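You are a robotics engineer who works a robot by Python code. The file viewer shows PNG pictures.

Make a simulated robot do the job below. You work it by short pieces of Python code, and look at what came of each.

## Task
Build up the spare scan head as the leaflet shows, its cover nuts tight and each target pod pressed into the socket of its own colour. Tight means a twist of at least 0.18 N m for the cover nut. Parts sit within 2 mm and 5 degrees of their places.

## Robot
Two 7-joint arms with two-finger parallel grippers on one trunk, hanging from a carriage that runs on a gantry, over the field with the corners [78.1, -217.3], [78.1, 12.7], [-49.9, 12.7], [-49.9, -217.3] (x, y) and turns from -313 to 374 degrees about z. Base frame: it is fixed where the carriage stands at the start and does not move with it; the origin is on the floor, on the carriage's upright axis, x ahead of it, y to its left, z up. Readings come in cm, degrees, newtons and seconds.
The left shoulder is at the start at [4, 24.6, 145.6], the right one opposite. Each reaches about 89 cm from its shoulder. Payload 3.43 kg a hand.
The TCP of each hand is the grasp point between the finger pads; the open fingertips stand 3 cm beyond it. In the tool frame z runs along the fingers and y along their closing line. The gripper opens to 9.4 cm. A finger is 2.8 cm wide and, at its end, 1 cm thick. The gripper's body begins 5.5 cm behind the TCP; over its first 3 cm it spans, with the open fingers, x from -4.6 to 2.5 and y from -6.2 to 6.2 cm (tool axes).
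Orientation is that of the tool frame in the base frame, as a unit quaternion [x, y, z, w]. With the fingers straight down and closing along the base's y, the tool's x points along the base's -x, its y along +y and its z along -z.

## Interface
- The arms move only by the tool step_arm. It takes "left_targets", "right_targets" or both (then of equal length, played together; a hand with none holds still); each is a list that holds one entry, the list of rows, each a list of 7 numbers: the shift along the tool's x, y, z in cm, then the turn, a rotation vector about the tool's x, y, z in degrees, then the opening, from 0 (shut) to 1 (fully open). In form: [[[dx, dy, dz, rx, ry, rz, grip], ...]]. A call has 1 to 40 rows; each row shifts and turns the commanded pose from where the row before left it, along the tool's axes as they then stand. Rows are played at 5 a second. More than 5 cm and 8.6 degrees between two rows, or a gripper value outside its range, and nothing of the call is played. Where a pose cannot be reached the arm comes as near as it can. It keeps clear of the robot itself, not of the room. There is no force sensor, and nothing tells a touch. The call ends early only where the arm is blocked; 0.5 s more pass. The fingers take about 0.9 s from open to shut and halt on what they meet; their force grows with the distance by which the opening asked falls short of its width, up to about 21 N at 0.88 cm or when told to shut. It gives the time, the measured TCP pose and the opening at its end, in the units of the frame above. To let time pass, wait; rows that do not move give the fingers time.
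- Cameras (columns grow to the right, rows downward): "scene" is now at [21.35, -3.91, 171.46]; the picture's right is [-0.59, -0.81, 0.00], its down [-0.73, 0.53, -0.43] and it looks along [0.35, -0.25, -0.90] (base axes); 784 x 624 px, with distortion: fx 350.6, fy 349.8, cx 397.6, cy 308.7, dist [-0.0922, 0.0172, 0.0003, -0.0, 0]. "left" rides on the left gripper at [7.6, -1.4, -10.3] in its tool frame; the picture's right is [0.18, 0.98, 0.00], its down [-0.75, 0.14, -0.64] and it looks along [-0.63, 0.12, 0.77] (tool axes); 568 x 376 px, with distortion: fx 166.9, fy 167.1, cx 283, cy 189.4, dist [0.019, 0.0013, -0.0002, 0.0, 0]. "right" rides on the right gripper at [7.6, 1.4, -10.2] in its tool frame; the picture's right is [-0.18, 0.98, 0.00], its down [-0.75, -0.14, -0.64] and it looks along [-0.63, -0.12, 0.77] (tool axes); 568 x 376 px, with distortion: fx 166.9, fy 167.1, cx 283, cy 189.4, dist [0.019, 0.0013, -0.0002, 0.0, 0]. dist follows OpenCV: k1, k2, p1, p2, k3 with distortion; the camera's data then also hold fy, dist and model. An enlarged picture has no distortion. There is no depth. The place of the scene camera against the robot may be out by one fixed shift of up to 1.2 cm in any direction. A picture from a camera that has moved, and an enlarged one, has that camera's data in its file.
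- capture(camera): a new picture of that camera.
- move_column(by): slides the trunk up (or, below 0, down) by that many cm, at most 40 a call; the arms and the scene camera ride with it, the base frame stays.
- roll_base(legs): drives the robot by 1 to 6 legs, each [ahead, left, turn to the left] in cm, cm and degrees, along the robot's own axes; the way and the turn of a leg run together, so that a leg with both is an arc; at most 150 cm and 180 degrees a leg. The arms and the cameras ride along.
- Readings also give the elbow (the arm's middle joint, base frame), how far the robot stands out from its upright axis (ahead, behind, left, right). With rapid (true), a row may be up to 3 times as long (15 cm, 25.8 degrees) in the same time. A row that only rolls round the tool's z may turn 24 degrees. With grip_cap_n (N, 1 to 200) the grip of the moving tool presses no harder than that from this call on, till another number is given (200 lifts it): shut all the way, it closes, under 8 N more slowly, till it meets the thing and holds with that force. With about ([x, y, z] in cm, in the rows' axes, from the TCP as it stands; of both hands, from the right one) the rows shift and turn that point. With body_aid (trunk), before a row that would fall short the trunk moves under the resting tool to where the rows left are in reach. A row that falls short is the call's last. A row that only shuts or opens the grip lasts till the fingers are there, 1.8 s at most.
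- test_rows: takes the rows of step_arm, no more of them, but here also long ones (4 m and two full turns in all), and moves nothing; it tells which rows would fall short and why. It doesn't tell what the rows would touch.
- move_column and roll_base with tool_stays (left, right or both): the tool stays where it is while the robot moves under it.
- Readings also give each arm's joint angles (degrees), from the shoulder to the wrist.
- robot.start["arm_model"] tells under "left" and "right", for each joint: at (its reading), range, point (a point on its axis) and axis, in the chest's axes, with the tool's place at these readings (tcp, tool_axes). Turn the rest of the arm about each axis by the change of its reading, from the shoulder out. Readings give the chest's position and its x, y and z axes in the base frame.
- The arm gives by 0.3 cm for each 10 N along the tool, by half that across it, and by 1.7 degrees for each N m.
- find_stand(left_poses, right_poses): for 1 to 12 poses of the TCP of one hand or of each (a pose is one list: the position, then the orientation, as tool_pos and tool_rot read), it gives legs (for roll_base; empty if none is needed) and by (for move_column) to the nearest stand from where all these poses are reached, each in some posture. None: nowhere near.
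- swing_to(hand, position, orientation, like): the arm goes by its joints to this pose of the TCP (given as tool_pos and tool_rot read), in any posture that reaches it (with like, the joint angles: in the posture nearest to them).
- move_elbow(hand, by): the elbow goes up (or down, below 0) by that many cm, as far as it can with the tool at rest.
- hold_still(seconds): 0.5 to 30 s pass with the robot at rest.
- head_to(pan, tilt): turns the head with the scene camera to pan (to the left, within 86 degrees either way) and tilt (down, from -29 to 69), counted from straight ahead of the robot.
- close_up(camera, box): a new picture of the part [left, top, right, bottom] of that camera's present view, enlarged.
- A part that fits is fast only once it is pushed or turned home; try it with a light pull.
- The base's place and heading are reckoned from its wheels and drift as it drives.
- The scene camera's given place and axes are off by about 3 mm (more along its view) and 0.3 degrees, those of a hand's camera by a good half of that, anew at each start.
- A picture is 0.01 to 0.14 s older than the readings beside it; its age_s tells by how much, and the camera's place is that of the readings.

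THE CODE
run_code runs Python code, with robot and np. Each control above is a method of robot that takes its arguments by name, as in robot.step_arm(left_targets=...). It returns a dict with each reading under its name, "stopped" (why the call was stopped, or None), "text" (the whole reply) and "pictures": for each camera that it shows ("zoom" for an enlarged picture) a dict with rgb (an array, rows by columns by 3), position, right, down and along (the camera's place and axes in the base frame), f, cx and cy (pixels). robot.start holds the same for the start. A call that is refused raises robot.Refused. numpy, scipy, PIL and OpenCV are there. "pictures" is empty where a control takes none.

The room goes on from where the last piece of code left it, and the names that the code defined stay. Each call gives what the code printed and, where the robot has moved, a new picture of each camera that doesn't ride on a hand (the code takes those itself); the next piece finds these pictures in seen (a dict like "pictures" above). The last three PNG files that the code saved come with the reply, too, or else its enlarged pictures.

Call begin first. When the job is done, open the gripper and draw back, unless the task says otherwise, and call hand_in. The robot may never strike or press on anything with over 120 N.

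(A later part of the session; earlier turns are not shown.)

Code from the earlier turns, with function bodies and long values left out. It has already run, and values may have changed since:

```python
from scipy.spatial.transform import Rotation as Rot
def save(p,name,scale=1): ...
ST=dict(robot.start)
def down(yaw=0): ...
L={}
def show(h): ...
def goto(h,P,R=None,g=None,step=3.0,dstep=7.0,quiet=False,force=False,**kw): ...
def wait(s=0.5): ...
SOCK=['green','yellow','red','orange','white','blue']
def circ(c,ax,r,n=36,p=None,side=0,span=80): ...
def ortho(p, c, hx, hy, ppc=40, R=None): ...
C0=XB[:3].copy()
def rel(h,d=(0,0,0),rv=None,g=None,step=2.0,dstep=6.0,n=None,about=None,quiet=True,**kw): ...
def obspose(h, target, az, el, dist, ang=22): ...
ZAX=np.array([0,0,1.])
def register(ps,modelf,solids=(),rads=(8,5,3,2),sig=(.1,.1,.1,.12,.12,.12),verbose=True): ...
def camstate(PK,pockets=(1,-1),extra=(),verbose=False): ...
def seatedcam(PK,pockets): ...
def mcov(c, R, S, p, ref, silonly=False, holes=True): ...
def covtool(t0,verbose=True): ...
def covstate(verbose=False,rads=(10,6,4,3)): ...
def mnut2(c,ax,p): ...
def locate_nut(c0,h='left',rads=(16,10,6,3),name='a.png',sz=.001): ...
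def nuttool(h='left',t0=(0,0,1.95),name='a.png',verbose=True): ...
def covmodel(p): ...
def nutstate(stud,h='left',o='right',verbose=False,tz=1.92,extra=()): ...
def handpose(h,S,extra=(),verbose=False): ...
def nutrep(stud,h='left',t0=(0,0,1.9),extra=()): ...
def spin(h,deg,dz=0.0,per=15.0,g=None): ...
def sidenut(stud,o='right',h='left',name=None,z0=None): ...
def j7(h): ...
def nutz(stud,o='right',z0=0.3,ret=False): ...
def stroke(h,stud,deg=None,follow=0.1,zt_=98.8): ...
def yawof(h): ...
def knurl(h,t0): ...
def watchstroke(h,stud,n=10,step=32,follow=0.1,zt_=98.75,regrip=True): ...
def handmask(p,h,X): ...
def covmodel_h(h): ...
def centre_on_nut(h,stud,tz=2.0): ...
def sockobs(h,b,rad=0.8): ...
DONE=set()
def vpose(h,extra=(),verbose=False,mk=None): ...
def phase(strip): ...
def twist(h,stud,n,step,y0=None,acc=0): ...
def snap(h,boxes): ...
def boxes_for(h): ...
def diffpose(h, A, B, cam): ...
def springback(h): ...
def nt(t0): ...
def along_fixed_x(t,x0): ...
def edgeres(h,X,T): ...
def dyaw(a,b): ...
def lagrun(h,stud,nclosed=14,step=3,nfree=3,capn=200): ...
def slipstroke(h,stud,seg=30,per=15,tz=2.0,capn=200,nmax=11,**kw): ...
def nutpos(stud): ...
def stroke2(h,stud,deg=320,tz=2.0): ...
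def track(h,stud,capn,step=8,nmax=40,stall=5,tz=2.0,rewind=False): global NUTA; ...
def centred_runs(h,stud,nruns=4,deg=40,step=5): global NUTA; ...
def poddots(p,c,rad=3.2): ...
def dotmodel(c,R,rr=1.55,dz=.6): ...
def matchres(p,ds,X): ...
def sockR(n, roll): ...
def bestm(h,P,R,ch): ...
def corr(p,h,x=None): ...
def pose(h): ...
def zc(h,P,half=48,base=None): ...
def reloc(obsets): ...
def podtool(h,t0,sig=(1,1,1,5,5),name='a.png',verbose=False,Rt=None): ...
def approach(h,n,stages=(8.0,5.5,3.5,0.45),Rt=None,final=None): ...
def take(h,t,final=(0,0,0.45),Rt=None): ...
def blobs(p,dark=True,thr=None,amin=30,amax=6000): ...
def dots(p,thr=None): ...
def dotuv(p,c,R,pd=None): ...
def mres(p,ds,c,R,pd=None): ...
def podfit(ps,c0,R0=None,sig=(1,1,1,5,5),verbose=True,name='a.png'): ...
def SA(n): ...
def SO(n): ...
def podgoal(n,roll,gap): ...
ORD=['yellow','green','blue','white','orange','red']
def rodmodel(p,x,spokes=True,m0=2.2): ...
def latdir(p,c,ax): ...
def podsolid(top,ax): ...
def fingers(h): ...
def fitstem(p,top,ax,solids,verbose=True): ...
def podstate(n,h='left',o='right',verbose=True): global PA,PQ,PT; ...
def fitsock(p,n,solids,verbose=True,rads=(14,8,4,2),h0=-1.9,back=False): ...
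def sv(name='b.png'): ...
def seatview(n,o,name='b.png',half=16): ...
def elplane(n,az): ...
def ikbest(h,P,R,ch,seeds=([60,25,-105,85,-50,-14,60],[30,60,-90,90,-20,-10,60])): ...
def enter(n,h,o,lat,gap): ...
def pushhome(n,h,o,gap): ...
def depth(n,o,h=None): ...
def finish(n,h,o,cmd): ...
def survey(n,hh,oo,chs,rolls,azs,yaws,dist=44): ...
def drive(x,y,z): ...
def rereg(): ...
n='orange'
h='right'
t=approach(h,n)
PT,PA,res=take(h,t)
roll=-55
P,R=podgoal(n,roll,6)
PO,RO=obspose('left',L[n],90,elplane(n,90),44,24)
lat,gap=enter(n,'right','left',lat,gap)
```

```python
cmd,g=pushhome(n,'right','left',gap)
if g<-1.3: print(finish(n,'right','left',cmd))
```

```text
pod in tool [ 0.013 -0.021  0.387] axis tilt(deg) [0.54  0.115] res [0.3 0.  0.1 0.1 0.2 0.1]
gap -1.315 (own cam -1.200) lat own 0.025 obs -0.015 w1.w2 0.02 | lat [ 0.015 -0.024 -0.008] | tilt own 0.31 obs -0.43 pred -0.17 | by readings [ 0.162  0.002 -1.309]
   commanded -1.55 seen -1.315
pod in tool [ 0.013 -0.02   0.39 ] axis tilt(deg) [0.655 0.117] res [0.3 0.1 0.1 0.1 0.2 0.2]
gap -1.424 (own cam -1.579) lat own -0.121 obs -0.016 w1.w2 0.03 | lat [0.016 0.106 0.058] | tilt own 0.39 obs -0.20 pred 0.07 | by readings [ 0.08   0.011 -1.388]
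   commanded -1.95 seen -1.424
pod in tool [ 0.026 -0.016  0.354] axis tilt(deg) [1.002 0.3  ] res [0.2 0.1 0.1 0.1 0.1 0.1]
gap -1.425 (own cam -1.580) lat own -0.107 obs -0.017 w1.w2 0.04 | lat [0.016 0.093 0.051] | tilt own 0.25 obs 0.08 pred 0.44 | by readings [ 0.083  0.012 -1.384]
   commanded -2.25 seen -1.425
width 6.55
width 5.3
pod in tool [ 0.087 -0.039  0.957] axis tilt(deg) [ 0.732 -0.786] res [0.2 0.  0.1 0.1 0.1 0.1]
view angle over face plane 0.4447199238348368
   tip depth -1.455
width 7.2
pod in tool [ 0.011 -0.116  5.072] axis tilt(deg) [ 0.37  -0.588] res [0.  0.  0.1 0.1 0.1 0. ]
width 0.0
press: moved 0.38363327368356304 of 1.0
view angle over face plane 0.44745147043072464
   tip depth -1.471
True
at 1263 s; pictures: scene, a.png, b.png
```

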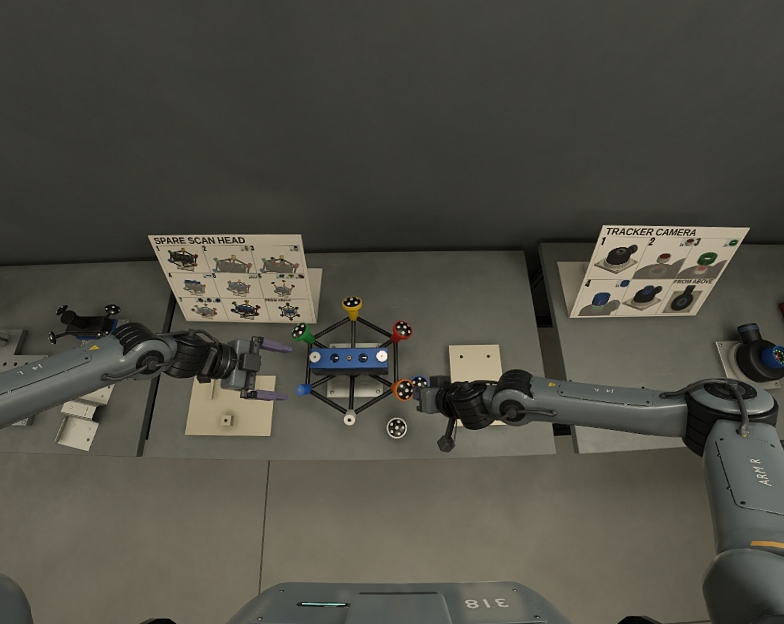

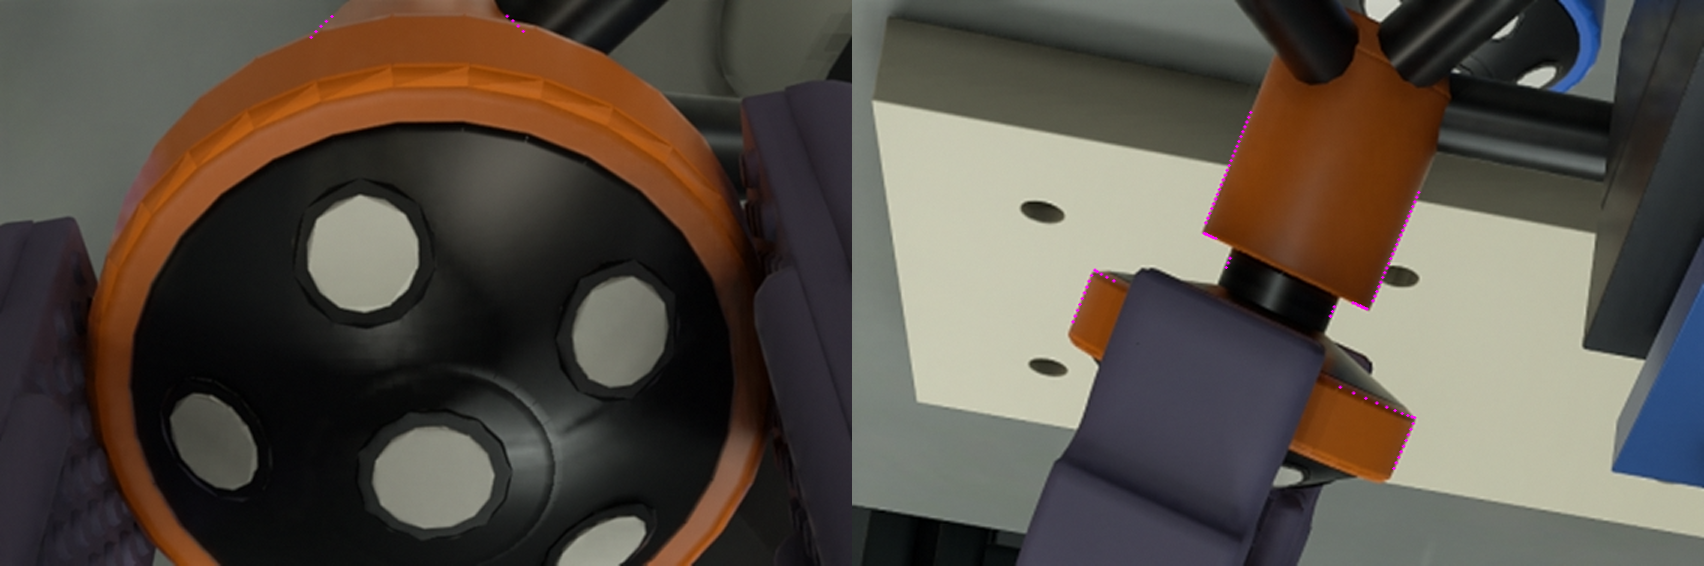

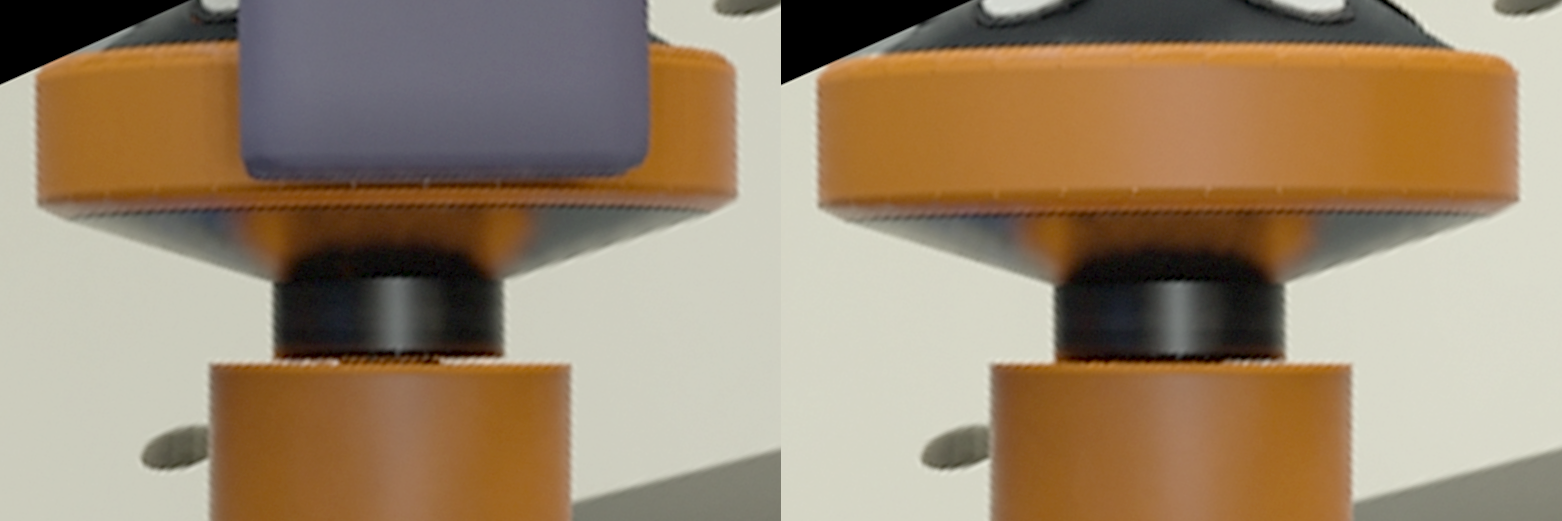

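```python
DONE.add('orange'); rel('right',SA(n)*3+[0,-1,4],step=2); rel('left',[0,3,3],step=2)
n='white'; h='right'
goto('right',[57,-88,106],down(0),g=7/9.4)
drive(25,-73,157)
goto('right',[55.9,-85.1,103],down(0))
PO,RO=obspose('left',[57,-80,100],85,15,48,24); goto('left',PO,RO); wait(); rereg()
P,R=pose('right'); q=zc('left',P+[0,0,8],75)
im=ortho(q,P+[0,0,8],14,14,30,Rot.from_matrix(np.array([[1,0,0],[0,0,1],[0,-1,0]]).T))
save(q,'a.png',1.5); save(np.clip(255*(im/255.)**.6,0,255),'b.png')
```

```text
err [ 0.168  0.028 -0.18 ] [ 0.458 -0.     0.262] q [49.2, 16.9, -92.1, 102.3, -83.3, -41.0, 172.4] w 6.96
None
chest [ 25.12 -72.83 156.81]
left [ 62.15  -44.299 111.44 ] rot vs down [-31.082 -30.391 -86.384] w 9.37 q [73.7, 70.9, -116.4, 103.6, -30.8, 20.2, 30.6] t 1268.3
right [ 52.345 -76.075 105.89 ] rot vs down [ 0.458 -0.     0.262] w 6.96 q [49.3, 16.9, -92.2, 102.3, -83.4, -41.0, 172.4] t 1268.3
err [ 0.302 -0.091  0.05 ] [-0.115  0.115  0.147] q [54.4, 30.6, -98.9, 102.8, -68.8, -35.5, 156.8] w 6.96
err [-0.113  0.044 -0.08 ] [ 0.006 -0.094  0.202] q [69.8, 68.9, -115.5, 99.7, -25.5, 32.8, 27.0] w 9.37
left 2
right 2
reloc [-0.088  0.103  0.076] res px [ 1.9  0.4  2.7 -0.4 -1.1 -1.5  0.1 -1.8]
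at 1271 s; pictures: scene, c.png, a.png, b.png
```

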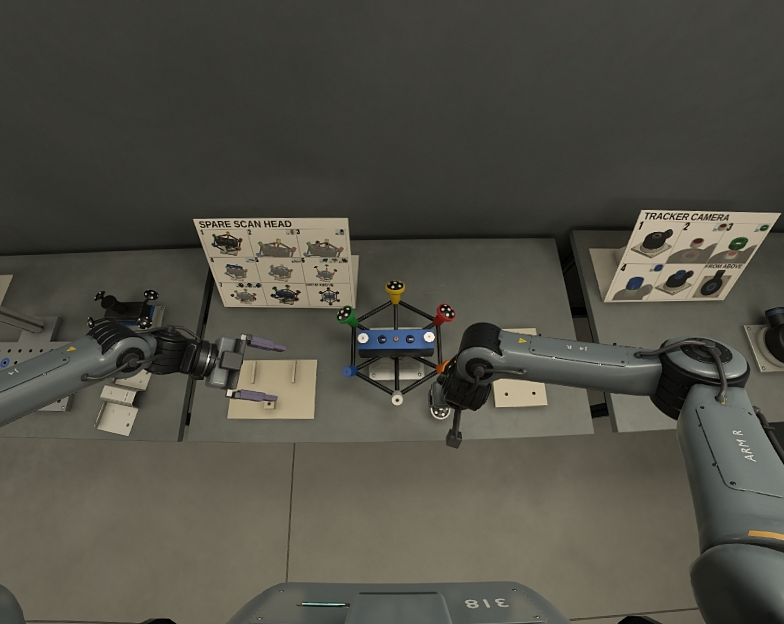

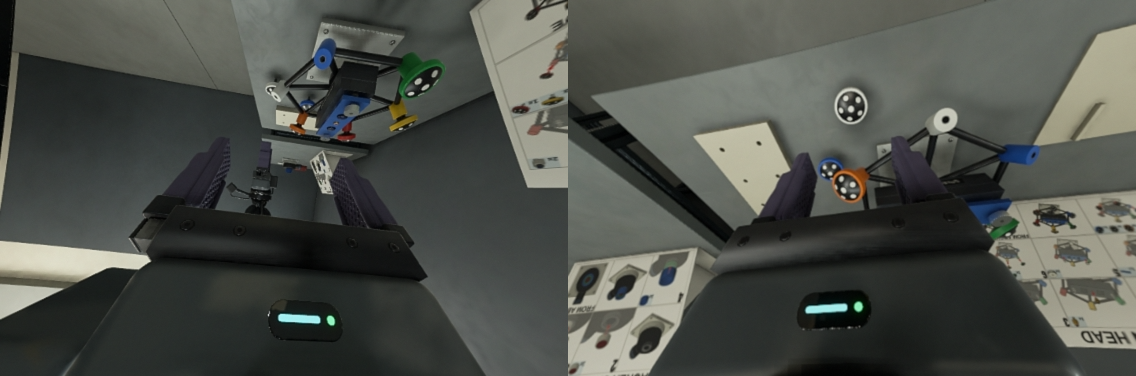

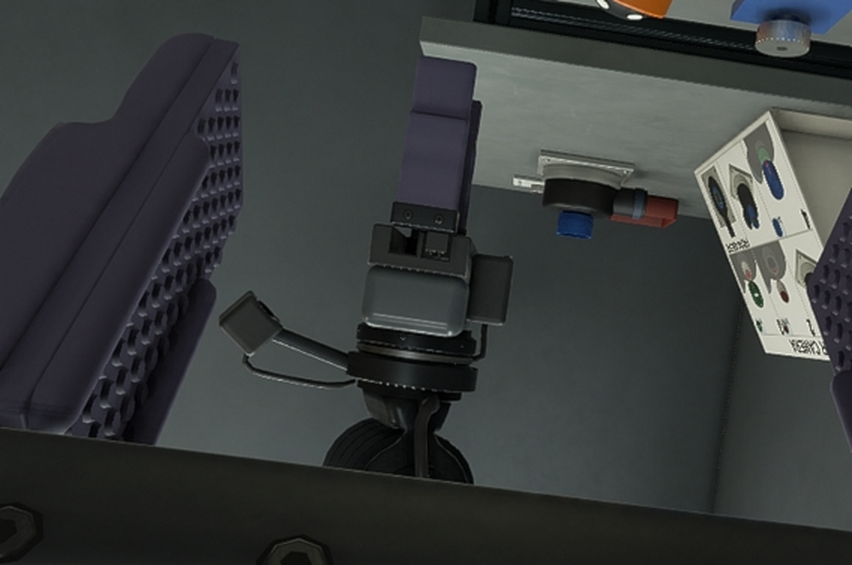

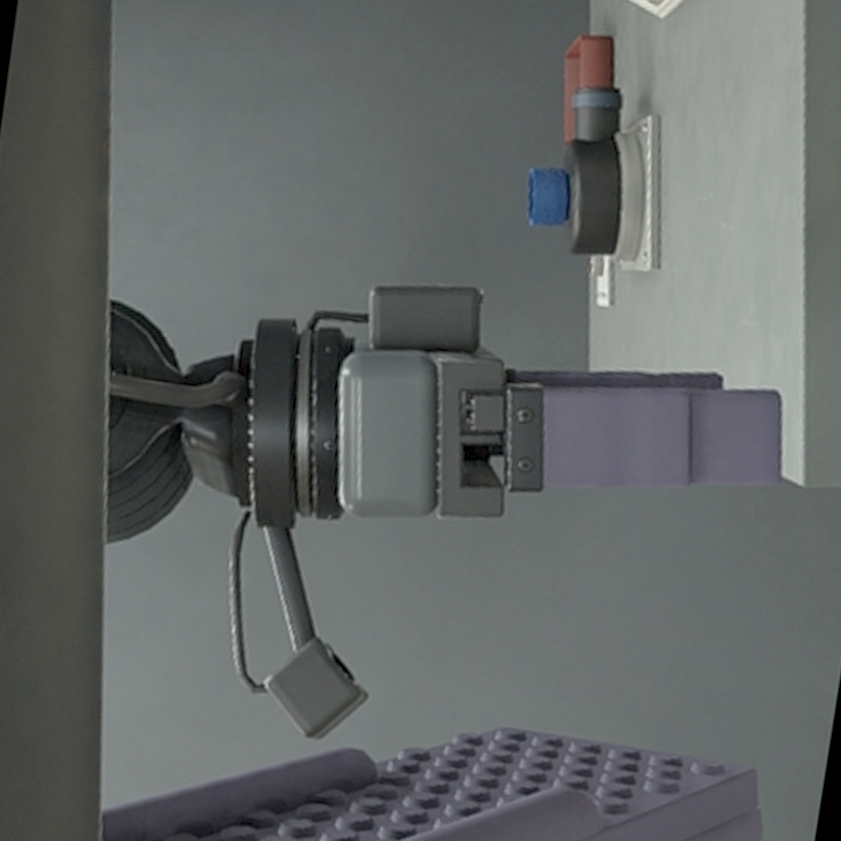

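```python
def GB(w):  # boxes in tool frame (lo,hi)
    B=[((-2.6,-6.3,-10.6),(2.6,6.3,-5.4)),((-4.7,-4,-9.8),(-2.3,4,-5.5)),((-3.5,-3.5,-16),(3.5,3.5,-10.5)),((3,-2.5,-14),(10.8,3.5,-9.6)),((-5,-5,-26),(5,5,-16))]
    for s in(1,-1):
        y=sorted([s*w/2,s*(w/2+1.1)]); B.append(((-1.45,y[0],0),(1.45,y[1],3.05))); y=sorted([s*w/2,s*(w/2+1.7)]); B.append(((-1.45,y[0],-5.5),(1.45,y[1],0)))
    return np.array(B,float)
def densecyl(c,ax,r,h0,h1): return np.vstack([circ(np.array(c)+np.array(ax)*hh,ax,r,28)[0] for hh in np.linspace(h0,h1,max(2,int(abs(h1-h0)/.4)))])
def obstacles(skip=()):
    O={}
    for m in SOCK:
        O['sock '+m]=densecyl(SO(m),SA(m),1.4,-3.5,0)
        if m in DONE: O['pod '+m]=np.vstack([densecyl(SO(m),SA(m),2.72,1.15,2.3),densecyl(SO(m),SA(m),1.9,2.8,2.85),densecyl(SO(m),SA(m),.7,3.2,3.3)])
        elif m not in skip: O['loose '+m]=np.vstack([densecyl(L[m+'pod'],ZAX,2.72,-2.1,-1),densecyl(L[m+'pod'],ZAX,1,-.1,0)])
    E={m:L[m]-SA(m)*2.87 for m in ORD}
    for i,m in enumerate(ORD):
        a,b=E[m],E[ORD[(i+1)%6]]; O['rod '+m]=densecyl(a,(b-a)/np.linalg.norm(b-a),.75,0,np.linalg.norm(b-a))
    g=np.mgrid[-2.7:2.71:.45,-10:10.01:.5,-6:1.9:.6].reshape(3,-1).T; O['body']=C0+g
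    for m in('studL','studR'): O[m]=densecyl(np.r_[L[m][:2],95.3],ZAX,1.6,0,1.7)
    g=np.mgrid[54.5:79.5:.5,-116.3:-99.5:.5,82.1:82.2:1].reshape(3,-1).T; O['rack']=g
    return O
def clear(P,R,w,O):
    B=GB(w); out=[]
    for k,X in O.items():
        Q=R.inv().apply(X-P); d=np.linalg.norm(np.maximum(np.maximum(B[:,0][None]-Q[:,None],Q[:,None]-B[:,1][None]),0),axis=2); out.append((round(float(d.min()),1),k,int(d.min(0).argmin())))
    return sorted(out)[:3]
O=obstacles(('white',))
for y in(-15,0,10,20): print(y,min(clear(L['whitepod']+[0,0,.45+dz],down(y),7.0,O) for dz in np.arange(0,14,1.)))
O=obstacles(('blue','white'))
for y in(70,90,105,120,135,250,270,285,300,315):
    for ty in(15,22,30):
        s=1 if y<200 else -1
        R=down(y)*Rot.from_euler('y',-s*ty,degrees=True); rc=L['bluepod']-[0,0,1.57]; P=rc-R.apply([0,0,2.0])
        print(y,-s*ty,R.apply([0,0,-1]).round(2),min(clear(P-R.apply([0,0,dz]),R,7.0,O) for dz in np.arange(0,14,1.)))
```

```text
-15 [(1.5, 'pod orange', 1), (2.0, 'rod white', 0), (3.1, 'sock orange', 1)]
0 [(1.3, 'pod orange', 1), (2.2, 'rod white', 1), (3.2, 'sock orange', 1)]
10 [(0.9, 'pod orange', 1), (2.5, 'rod white', 1), (2.8, 'sock orange', 1)]
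20 [(0.2, 'pod orange', 1), (2.3, 'sock orange', 1), (2.9, 'rod white', 1)]
70 -15 [-0.09 -0.24  0.97] [(0.0, 'pod orange', 1), (0.7, 'sock orange', 1), (3.1, 'rod orange', 1)]
70 -22 [-0.13 -0.35  0.93] [(0.0, 'pod orange', 1), (1.7, 'sock orange', 1), (4.1, 'rod orange', 1)]
70 -30 [-0.17 -0.47  0.87] [(0.5, 'pod orange', 1), (2.9, 'sock orange', 1), (4.7, 'rack', 8)]
90 -15 [-0.   -0.26  0.97] [(0.0, 'pod orange', 1), (1.5, 'sock orange', 1), (3.9, 'rod orange', 1)]
90 -22 [-0.   -0.37  0.93] [(0.5, 'pod orange', 1), (2.6, 'sock orange', 1), (4.9, 'rod orange', 1)]
90 -30 [-0.   -0.5   0.87] [(1.6, 'pod orange', 1), (3.8, 'sock orange', 1), (5.7, 'rack', 3)]
105 -15 [ 0.07 -0.25  0.97] [(0.0, 'pod orange', 1), (1.8, 'sock orange', 1), (3.1, 'rod orange', 1)]
105 -22 [ 0.1  -0.36  0.93] [(1.0, 'pod orange', 1), (2.9, 'sock orange', 1), (4.1, 'rod orange', 1)]
105 -30 [ 0.13 -0.48  0.87] [(2.1, 'pod orange', 1), (4.1, 'sock orange', 1), (5.1, 'rack', 6)]
120 -15 [ 0.13 -0.22  0.97] [(0.2, 'pod orange', 1), (1.8, 'sock orange', 1), (2.6, 'rod orange', 1)]
120 -22 [ 0.19 -0.32  0.93] [(1.2, 'pod orange', 1), (2.9, 'sock orange', 1), (3.4, 'rod orange', 0)]
120 -30 [ 0.25 -0.43  0.87] [(2.4, 'pod orange', 1), (4.1, 'rod orange', 8), (4.1, 'sock orange', 1)]
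135 -15 [ 0.18 -0.18  0.97] [(0.1, 'pod orange', 1), (1.4, 'sock orange', 1), (1.7, 'rod orange', 0)]
135 -22 [ 0.26 -0.26  0.93] [(1.0, 'pod orange', 1), (2.2, 'rod orange', 0), (2.4, 'sock orange', 1)]
135 -30 [ 0.35 -0.35  0.87] [(2.2, 'pod orange', 1), (2.8, 'rod orange', 0), (3.5, 'pod red', 0)]
250 15 [-0.09 -0.24  0.97] [(0.4, 'pod orange', 0), (2.1, 'studR', 3), (2.2, 'body', 3)]
250 22 [-0.13 -0.35  0.93] [(1.4, 'pod orange', 0), (3.3, 'sock orange', 0), (3.9, 'body', 3)]
250 30 [-0.17 -0.47  0.87] [(2.5, 'pod orange', 0), (4.4, 'sock orange', 0), (4.7, 'rack', 6)]
270 15 [-0.   -0.26  0.97] [(1.4, 'pod orange', 3), (1.4, 'studR', 3), (2.0, 'body', 3)]
270 22 [-0.   -0.37  0.93] [(2.4, 'pod orange', 3), (3.1, 'studR', 3), (3.7, 'body', 3)]
270 30 [-0.   -0.5   0.87] [(3.5, 'pod orange', 3), (5.2, 'rack', 1), (5.2, 'studR', 3)]
285 15 [ 0.07 -0.25  0.97] [(1.6, 'pod orange', 3), (2.0, 'body', 3), (2.6, 'studR', 3)]
285 22 [ 0.1  -0.36  0.93] [(2.6, 'pod orange', 3), (3.3, 'body', 3), (3.4, 'studR', 3)]
285 30 [ 0.13 -0.48  0.87] [(3.8, 'pod orange', 3), (4.9, 'studR', 3), (5.1, 'body', 3)]
300 15 [ 0.13 -0.22  0.97] [(1.5, 'pod orange', 3), (2.6, 'rod orange', 0), (3.1, 'body', 3)]
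300 22 [ 0.19 -0.32  0.93] [(2.5, 'pod orange', 3), (3.4, 'rod orange', 0), (3.8, 'body', 3)]
300 30 [ 0.25 -0.43  0.87] [(3.7, 'pod orange', 3), (4.1, 'rod orange', 6), (4.2, 'rack', 8)]
315 15 [ 0.18 -0.18  0.97] [(1.4, 'pod orange', 3), (1.7, 'rod orange', 0), (3.4, 'body', 0)]
315 22 [ 0.26 -0.26  0.93] [(2.2, 'rod orange', 0), (2.3, 'pod orange', 3), (3.5, 'pod red', 0)]
315 30 [ 0.35 -0.35  0.87] [(2.8, 'rod orange', 0), (3.5, 'pod orange', 3), (3.5, 'pod red', 0)]
at 1271 s; pictures: none, as the robot has not moved
```

```python
goto(h,L[n+'pod']+[0,0,13],down(-5)); wait()
t=approach(h,n); print(t); show(h)
save(zc('left',[60,-86,90],48),'b.png',1.5)
```

```text
err [-0.249 -0.095 -0.151] [ 0.109 -0.119 -0.165] q [48.8, 29.4, -99.9, 94.4, -59.3, -37.3, 151.9] w 6.96
pod in tool [0.011 0.07  8.037] axis tilt(deg) [-0.195  0.429] res [0.1 0.1 0.1 0.1 0.1 0. ]
pod in tool [0.013 0.032 5.471] axis tilt(deg) [-0.213  0.456] res [0.  0.  0.1 0.  0.  0. ]
pod in tool [ 0.011 -0.027  3.595] axis tilt(deg) [0.001 0.377] res [0.1 0.  0.1 0.1 0.1 0.1]
pod in tool [-0.024 -0.021  0.34 ] axis tilt(deg) [0.166 0.522] res [0.  0.1 0.2 0.2 0.1 0. ]
[-0.024 -0.021  0.34 ]
right [ 55.81  -85.209  85.12 ] rot vs down [ 0.229 -0.229 -5.05 ] w 6.96 q [40.1, 19.2, -104.9, 66.6, -39.7, -30.0, 133.9] t 1279.4
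at 1279 s; pictures: scene, a.png, b.png
```

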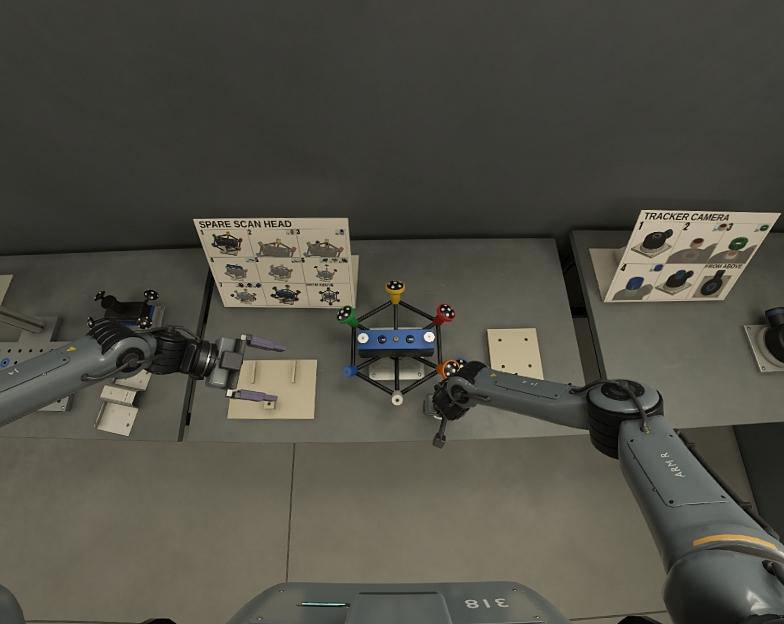

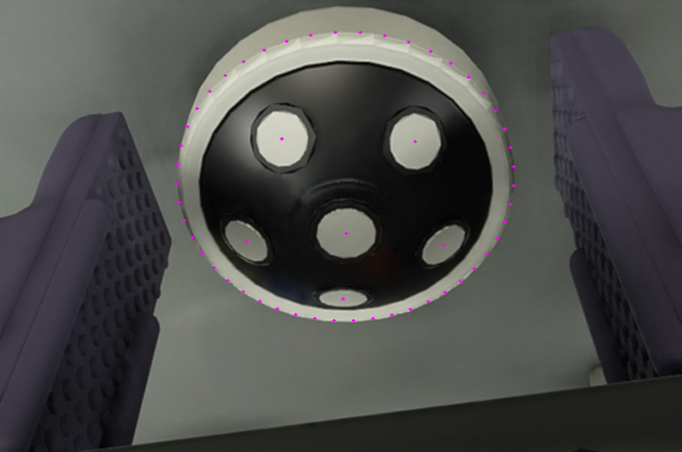

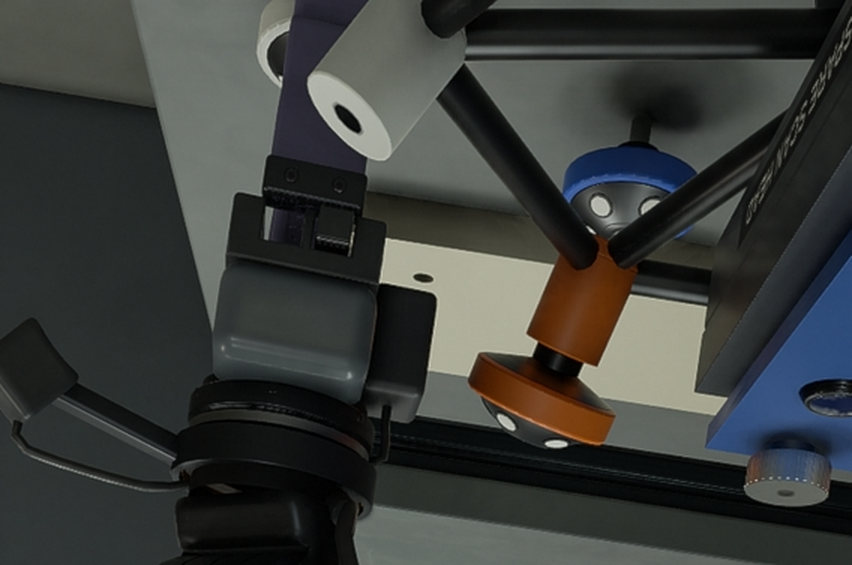

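```python
PT,PA,res=take(h,t)
assert 5.1<ST[h+'_gripper_width']<5.5 and (res<1).sum()>=4
rel(h,[-3,0,2],step=1.5); goto(h,[52.5,-85,104],down(10))
roll=0; P,R=podgoal(n,roll,6); print(P)
goto(h,[P[0]-1,P[1]-4,104],R); goto(h,P,R); goto(h,*podgoal(n,roll,2.0),step=1); wait()
PO,RO=obspose('left',L[n],84,elplane(n,84),44,24); print(PO)
goto('left',PO+[0,0,6],RO); goto('left',PO,RO); wait()
lat,gap=podstate(n,'right','left')
```

```text
width 5.27
width 5.23
pod in tool [-0.013 -0.021  0.441] axis tilt(deg) [0.2  0.52] res [0.1 0.1 0.3 0.3 0.1 0.2]
err [ 0.04   0.031 -0.1  ] [-0.114 -0.01  -0.136] q [53.7, 31.4, -100.2, 109.0, -70.9, -38.5, 153.2] w 5.23
[ 52.001 -73.325 101.16 ]
err [-0.18  -0.024 -0.09 ] [ 0.189  0.005 -0.103] q [42.9, 22.3, -105.8, 110.9, -53.4, -81.7, 157.4] w 5.23
err [-0.03   0.056 -0.01 ] [-0.233  0.364  0.142] q [43.1, 15.5, -108.3, 101.3, -43.1, -78.5, 149.5] w 5.23
err [0.23  0.044 0.084] [ 0.351 -0.218  0.176] q [47.1, 12.9, -116.3, 94.7, -31.0, -72.0, 145.2] w 5.23
[ 62.375 -42.315  96.3  ]
err [-0.09   0.045  0.13 ] [-0.105 -0.    -0.264] q [52.5, 54.4, -113.3, 66.7, -12.5, 59.5, 22.3] w 9.37
err [-0.03  -0.065 -0.1  ] [-0.125  0.142  0.129] q [43.3, 43.5, -110.1, 47.5, -8.7, 66.2, 22.1] w 9.37
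pod in tool [-0.016 -0.019  0.431] axis tilt(deg) [0.149 0.41 ] res [0.5 0.2 0.5 0.3 0.3 0.4]
fit [0.077 0.159 0.139 3.336] sd [0.003 0.044 0.013 0.026] n 88 inl 0.85 med 0.6
fit [-0.11   0.103  0.172  3.4  ] sd [0.003 0.003 0.087 0.03 ] n 93 inl 1.0 med 0.12
fit [ 0.001 -0.013 -0.107 -0.096] sd [0.006 0.013 0.156 0.105] n 66 inl 0.91 med 0.4
gap 1.910 (own cam 1.875) lat own -0.043 obs -0.239 w1.w2 0.04 | lat [0.209 0.004 0.121] | tilt own 0.46 obs -0.00 pred 0.11 | by readings [-0.129 -0.245  1.923]
at 1294 s; pictures: scene, a.png
```

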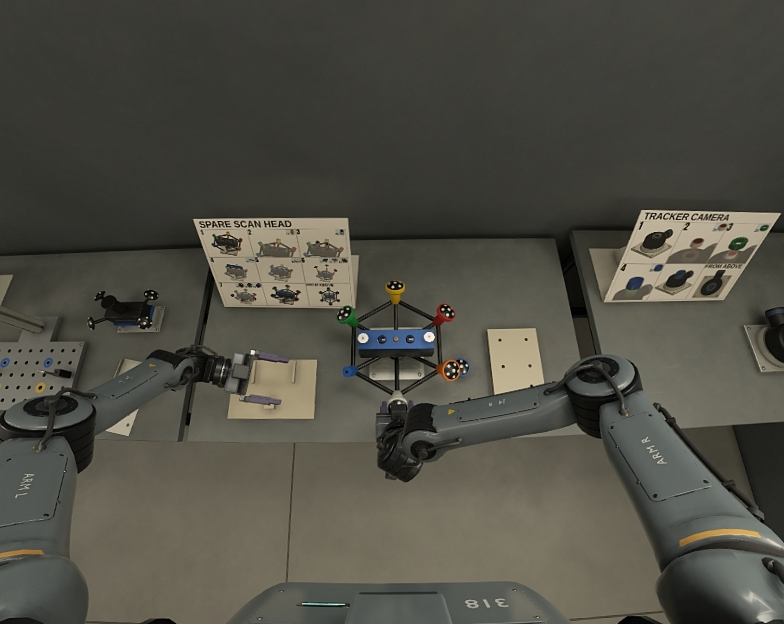

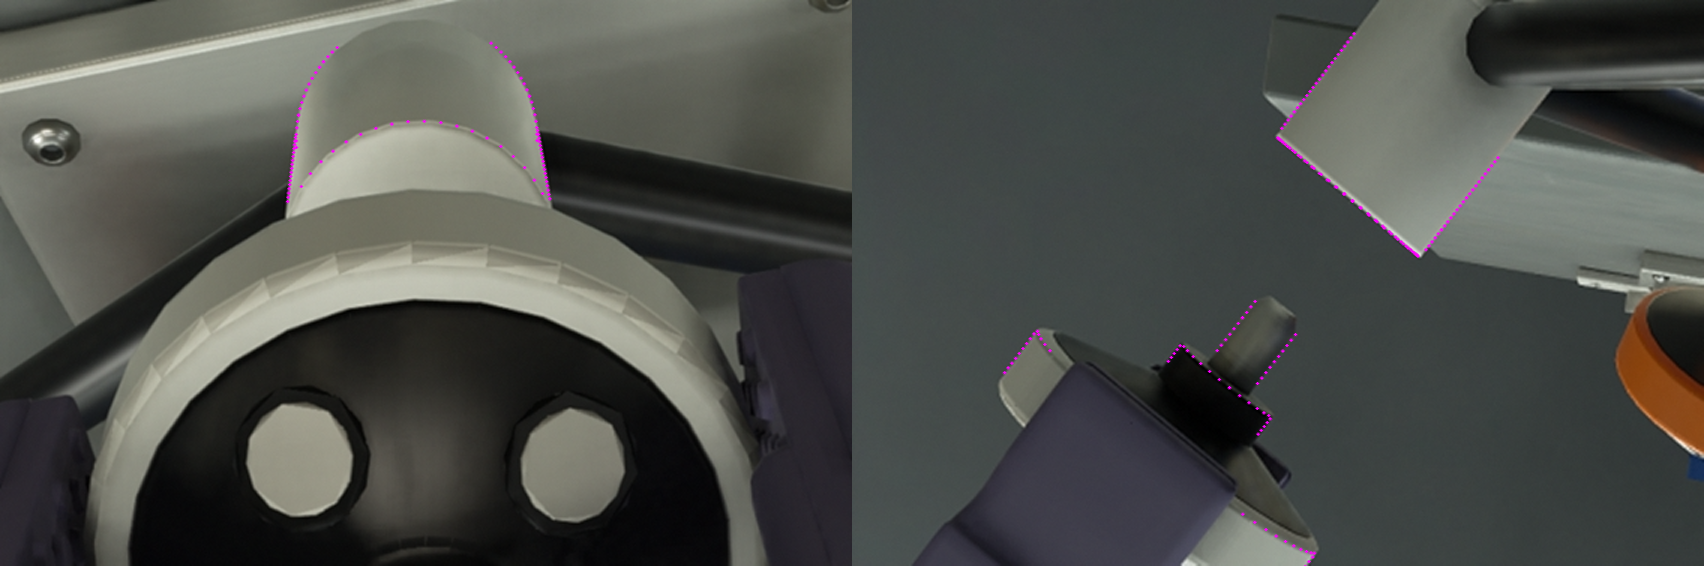

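```python
rel(h,-lat*.8-SA(n)*(gap-.7),step=.5); wait()
lat,gap=podstate(n,'right','left')
lat,gap=enter(n,'right','left',lat,gap)
```

```text
pod in tool [-0.015 -0.02   0.427] axis tilt(deg) [0.219 0.413] res [0.4 0.3 0.6 0.4 0.3 0.3]
fit [-0.082  0.181  0.064  3.384] sd [0.003 0.07  0.019 0.029] n 42 inl 0.93 med 0.24
fit [-0.112  0.104  0.175  3.4  ] sd [0.003 0.003 0.087 0.03 ] n 94 inl 1.0 med 0.11
fit [-0.054 -0.019 -0.183  0.051] sd [0.005 0.008 0.14  0.081] n 72 inl 0.89 med 0.38
gap 0.807 (own cam 0.694) lat own 0.000 obs -0.023 w1.w2 0.03 | lat [ 0.02  -0.004  0.011] | tilt own 0.52 obs -0.01 pred 0.18 | by readings [0.047 0.023 0.825]
pod in tool [-0.019 -0.021  0.436] axis tilt(deg) [0.226 0.419] res [0.4 0.3 0.6 0.4 0.3 0.4]
gap 0.443 (own cam 0.334) lat own -0.011 obs -0.042 w1.w2 0.04 | lat [0.037 0.004 0.022] | tilt own 0.45 obs -0.12 pred 0.18 | by readings [-0.039  0.042  0.512]
pod in tool [-0.017 -0.02   0.431] axis tilt(deg) [0.252 0.435] res [0.4 0.3 0.5 0.4 0.3 0.3]
gap -0.471 (own cam -0.519) lat own -0.007 obs -0.016 w1.w2 0.04 | lat [0.014 0.004 0.008] | tilt own 0.45 obs 0.16 pred 0.32 | by readings [-0.045  0.062 -0.413]
at 1299 s; pictures: scene, a.png, b.png
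```

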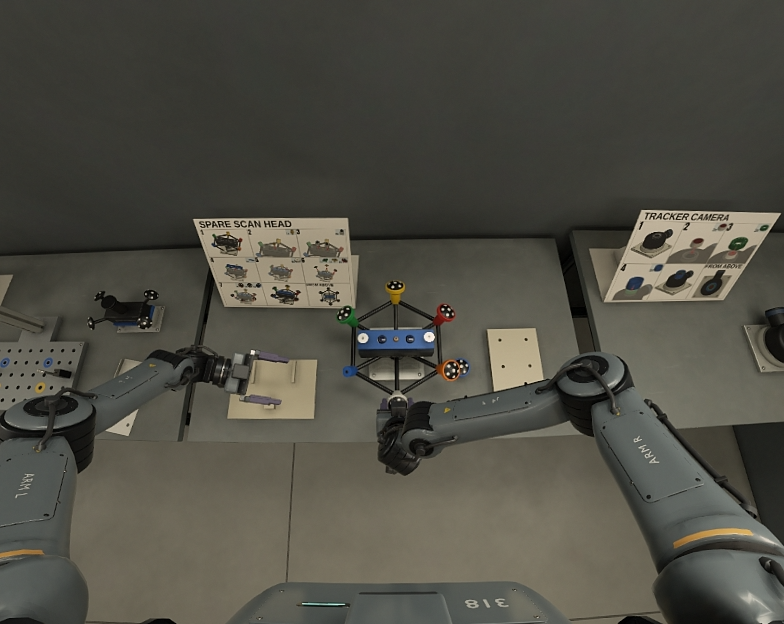

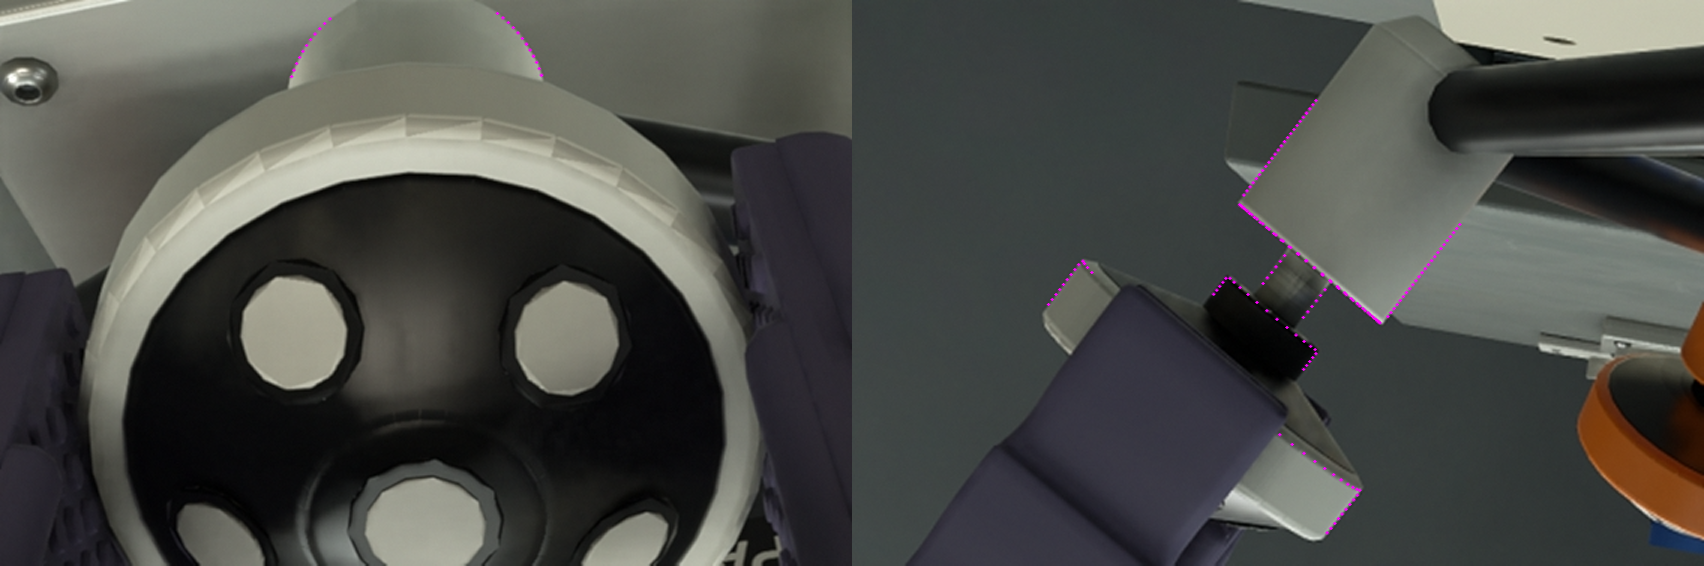

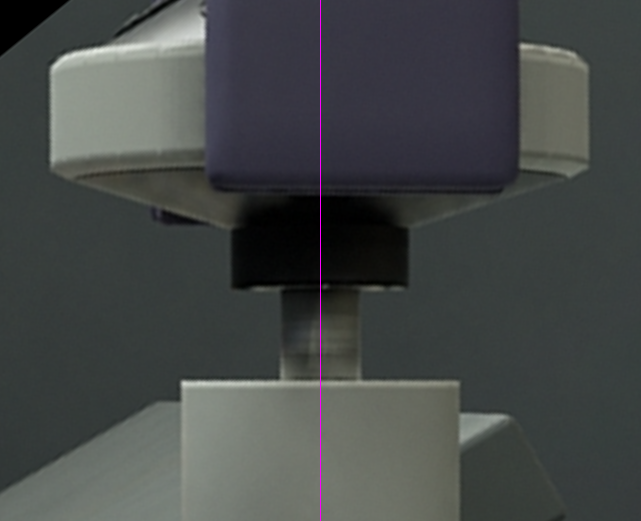

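```python
cmd,g=pushhome(n,'right','left',gap)
if g<-1.3: print(finish(n,'right','left',cmd))
```

```text
pod in tool [-0.013 -0.021  0.428] axis tilt(deg) [0.221 0.456] res [0.5 0.3 0.6 0.4 0.3 0.3]
gap -1.366 (own cam -1.383) lat own -0.004 obs -0.016 w1.w2 0.03 | lat [0.014 0.002 0.008] | tilt own 0.54 obs 0.16 pred 0.29 | by readings [-0.115  0.137 -1.173]
   commanded -1.55 seen -1.366
pod in tool [-0.014 -0.022  0.431] axis tilt(deg) [0.266 0.466] res [0.5 0.3 0.5 0.4 0.3 0.4]
gap -1.388 (own cam -1.362) lat own -0.005 obs -0.013 w1.w2 0.04 | lat [0.012 0.003 0.007] | tilt own 0.24 obs 0.31 pred 0.38 | by readings [-0.1    0.146 -1.202]
   commanded -1.95 seen -1.388
pod in tool [-0.023 -0.012  0.303] axis tilt(deg) [0.471 0.813] res [0.5 0.3 0.6 0.5 0.3 0.4]
gap -1.393 (own cam -1.343) lat own -0.049 obs -0.019 w1.w2 0.05 | lat [0.021 0.046 0.012] | tilt own 0.06 obs 0.53 pred 0.48 | by readings [-0.005  0.078 -1.363]
   commanded -2.25 seen -1.393
width 6.53
width 5.3
pod in tool [ 0.056 -0.059  0.959] axis tilt(deg) [ 0.488 -1.103] res [0.3 0.3 0.5 0.3 0.2 0.2]
view angle over face plane -0.14730240497095048
   tip depth -1.414
width 7.22
pod in tool [ 0.112 -0.148  4.987] axis tilt(deg) [ 0.236 -1.142] res [0.1 0.  0.1 0.1 0.1 0. ]
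width 0.0
press: moved 0.5593977231955768 of 1.0
view angle over face plane -0.14076230028612227
   tip depth -1.508
True
at 1322 s; pictures: scene, a.png, b.png
```

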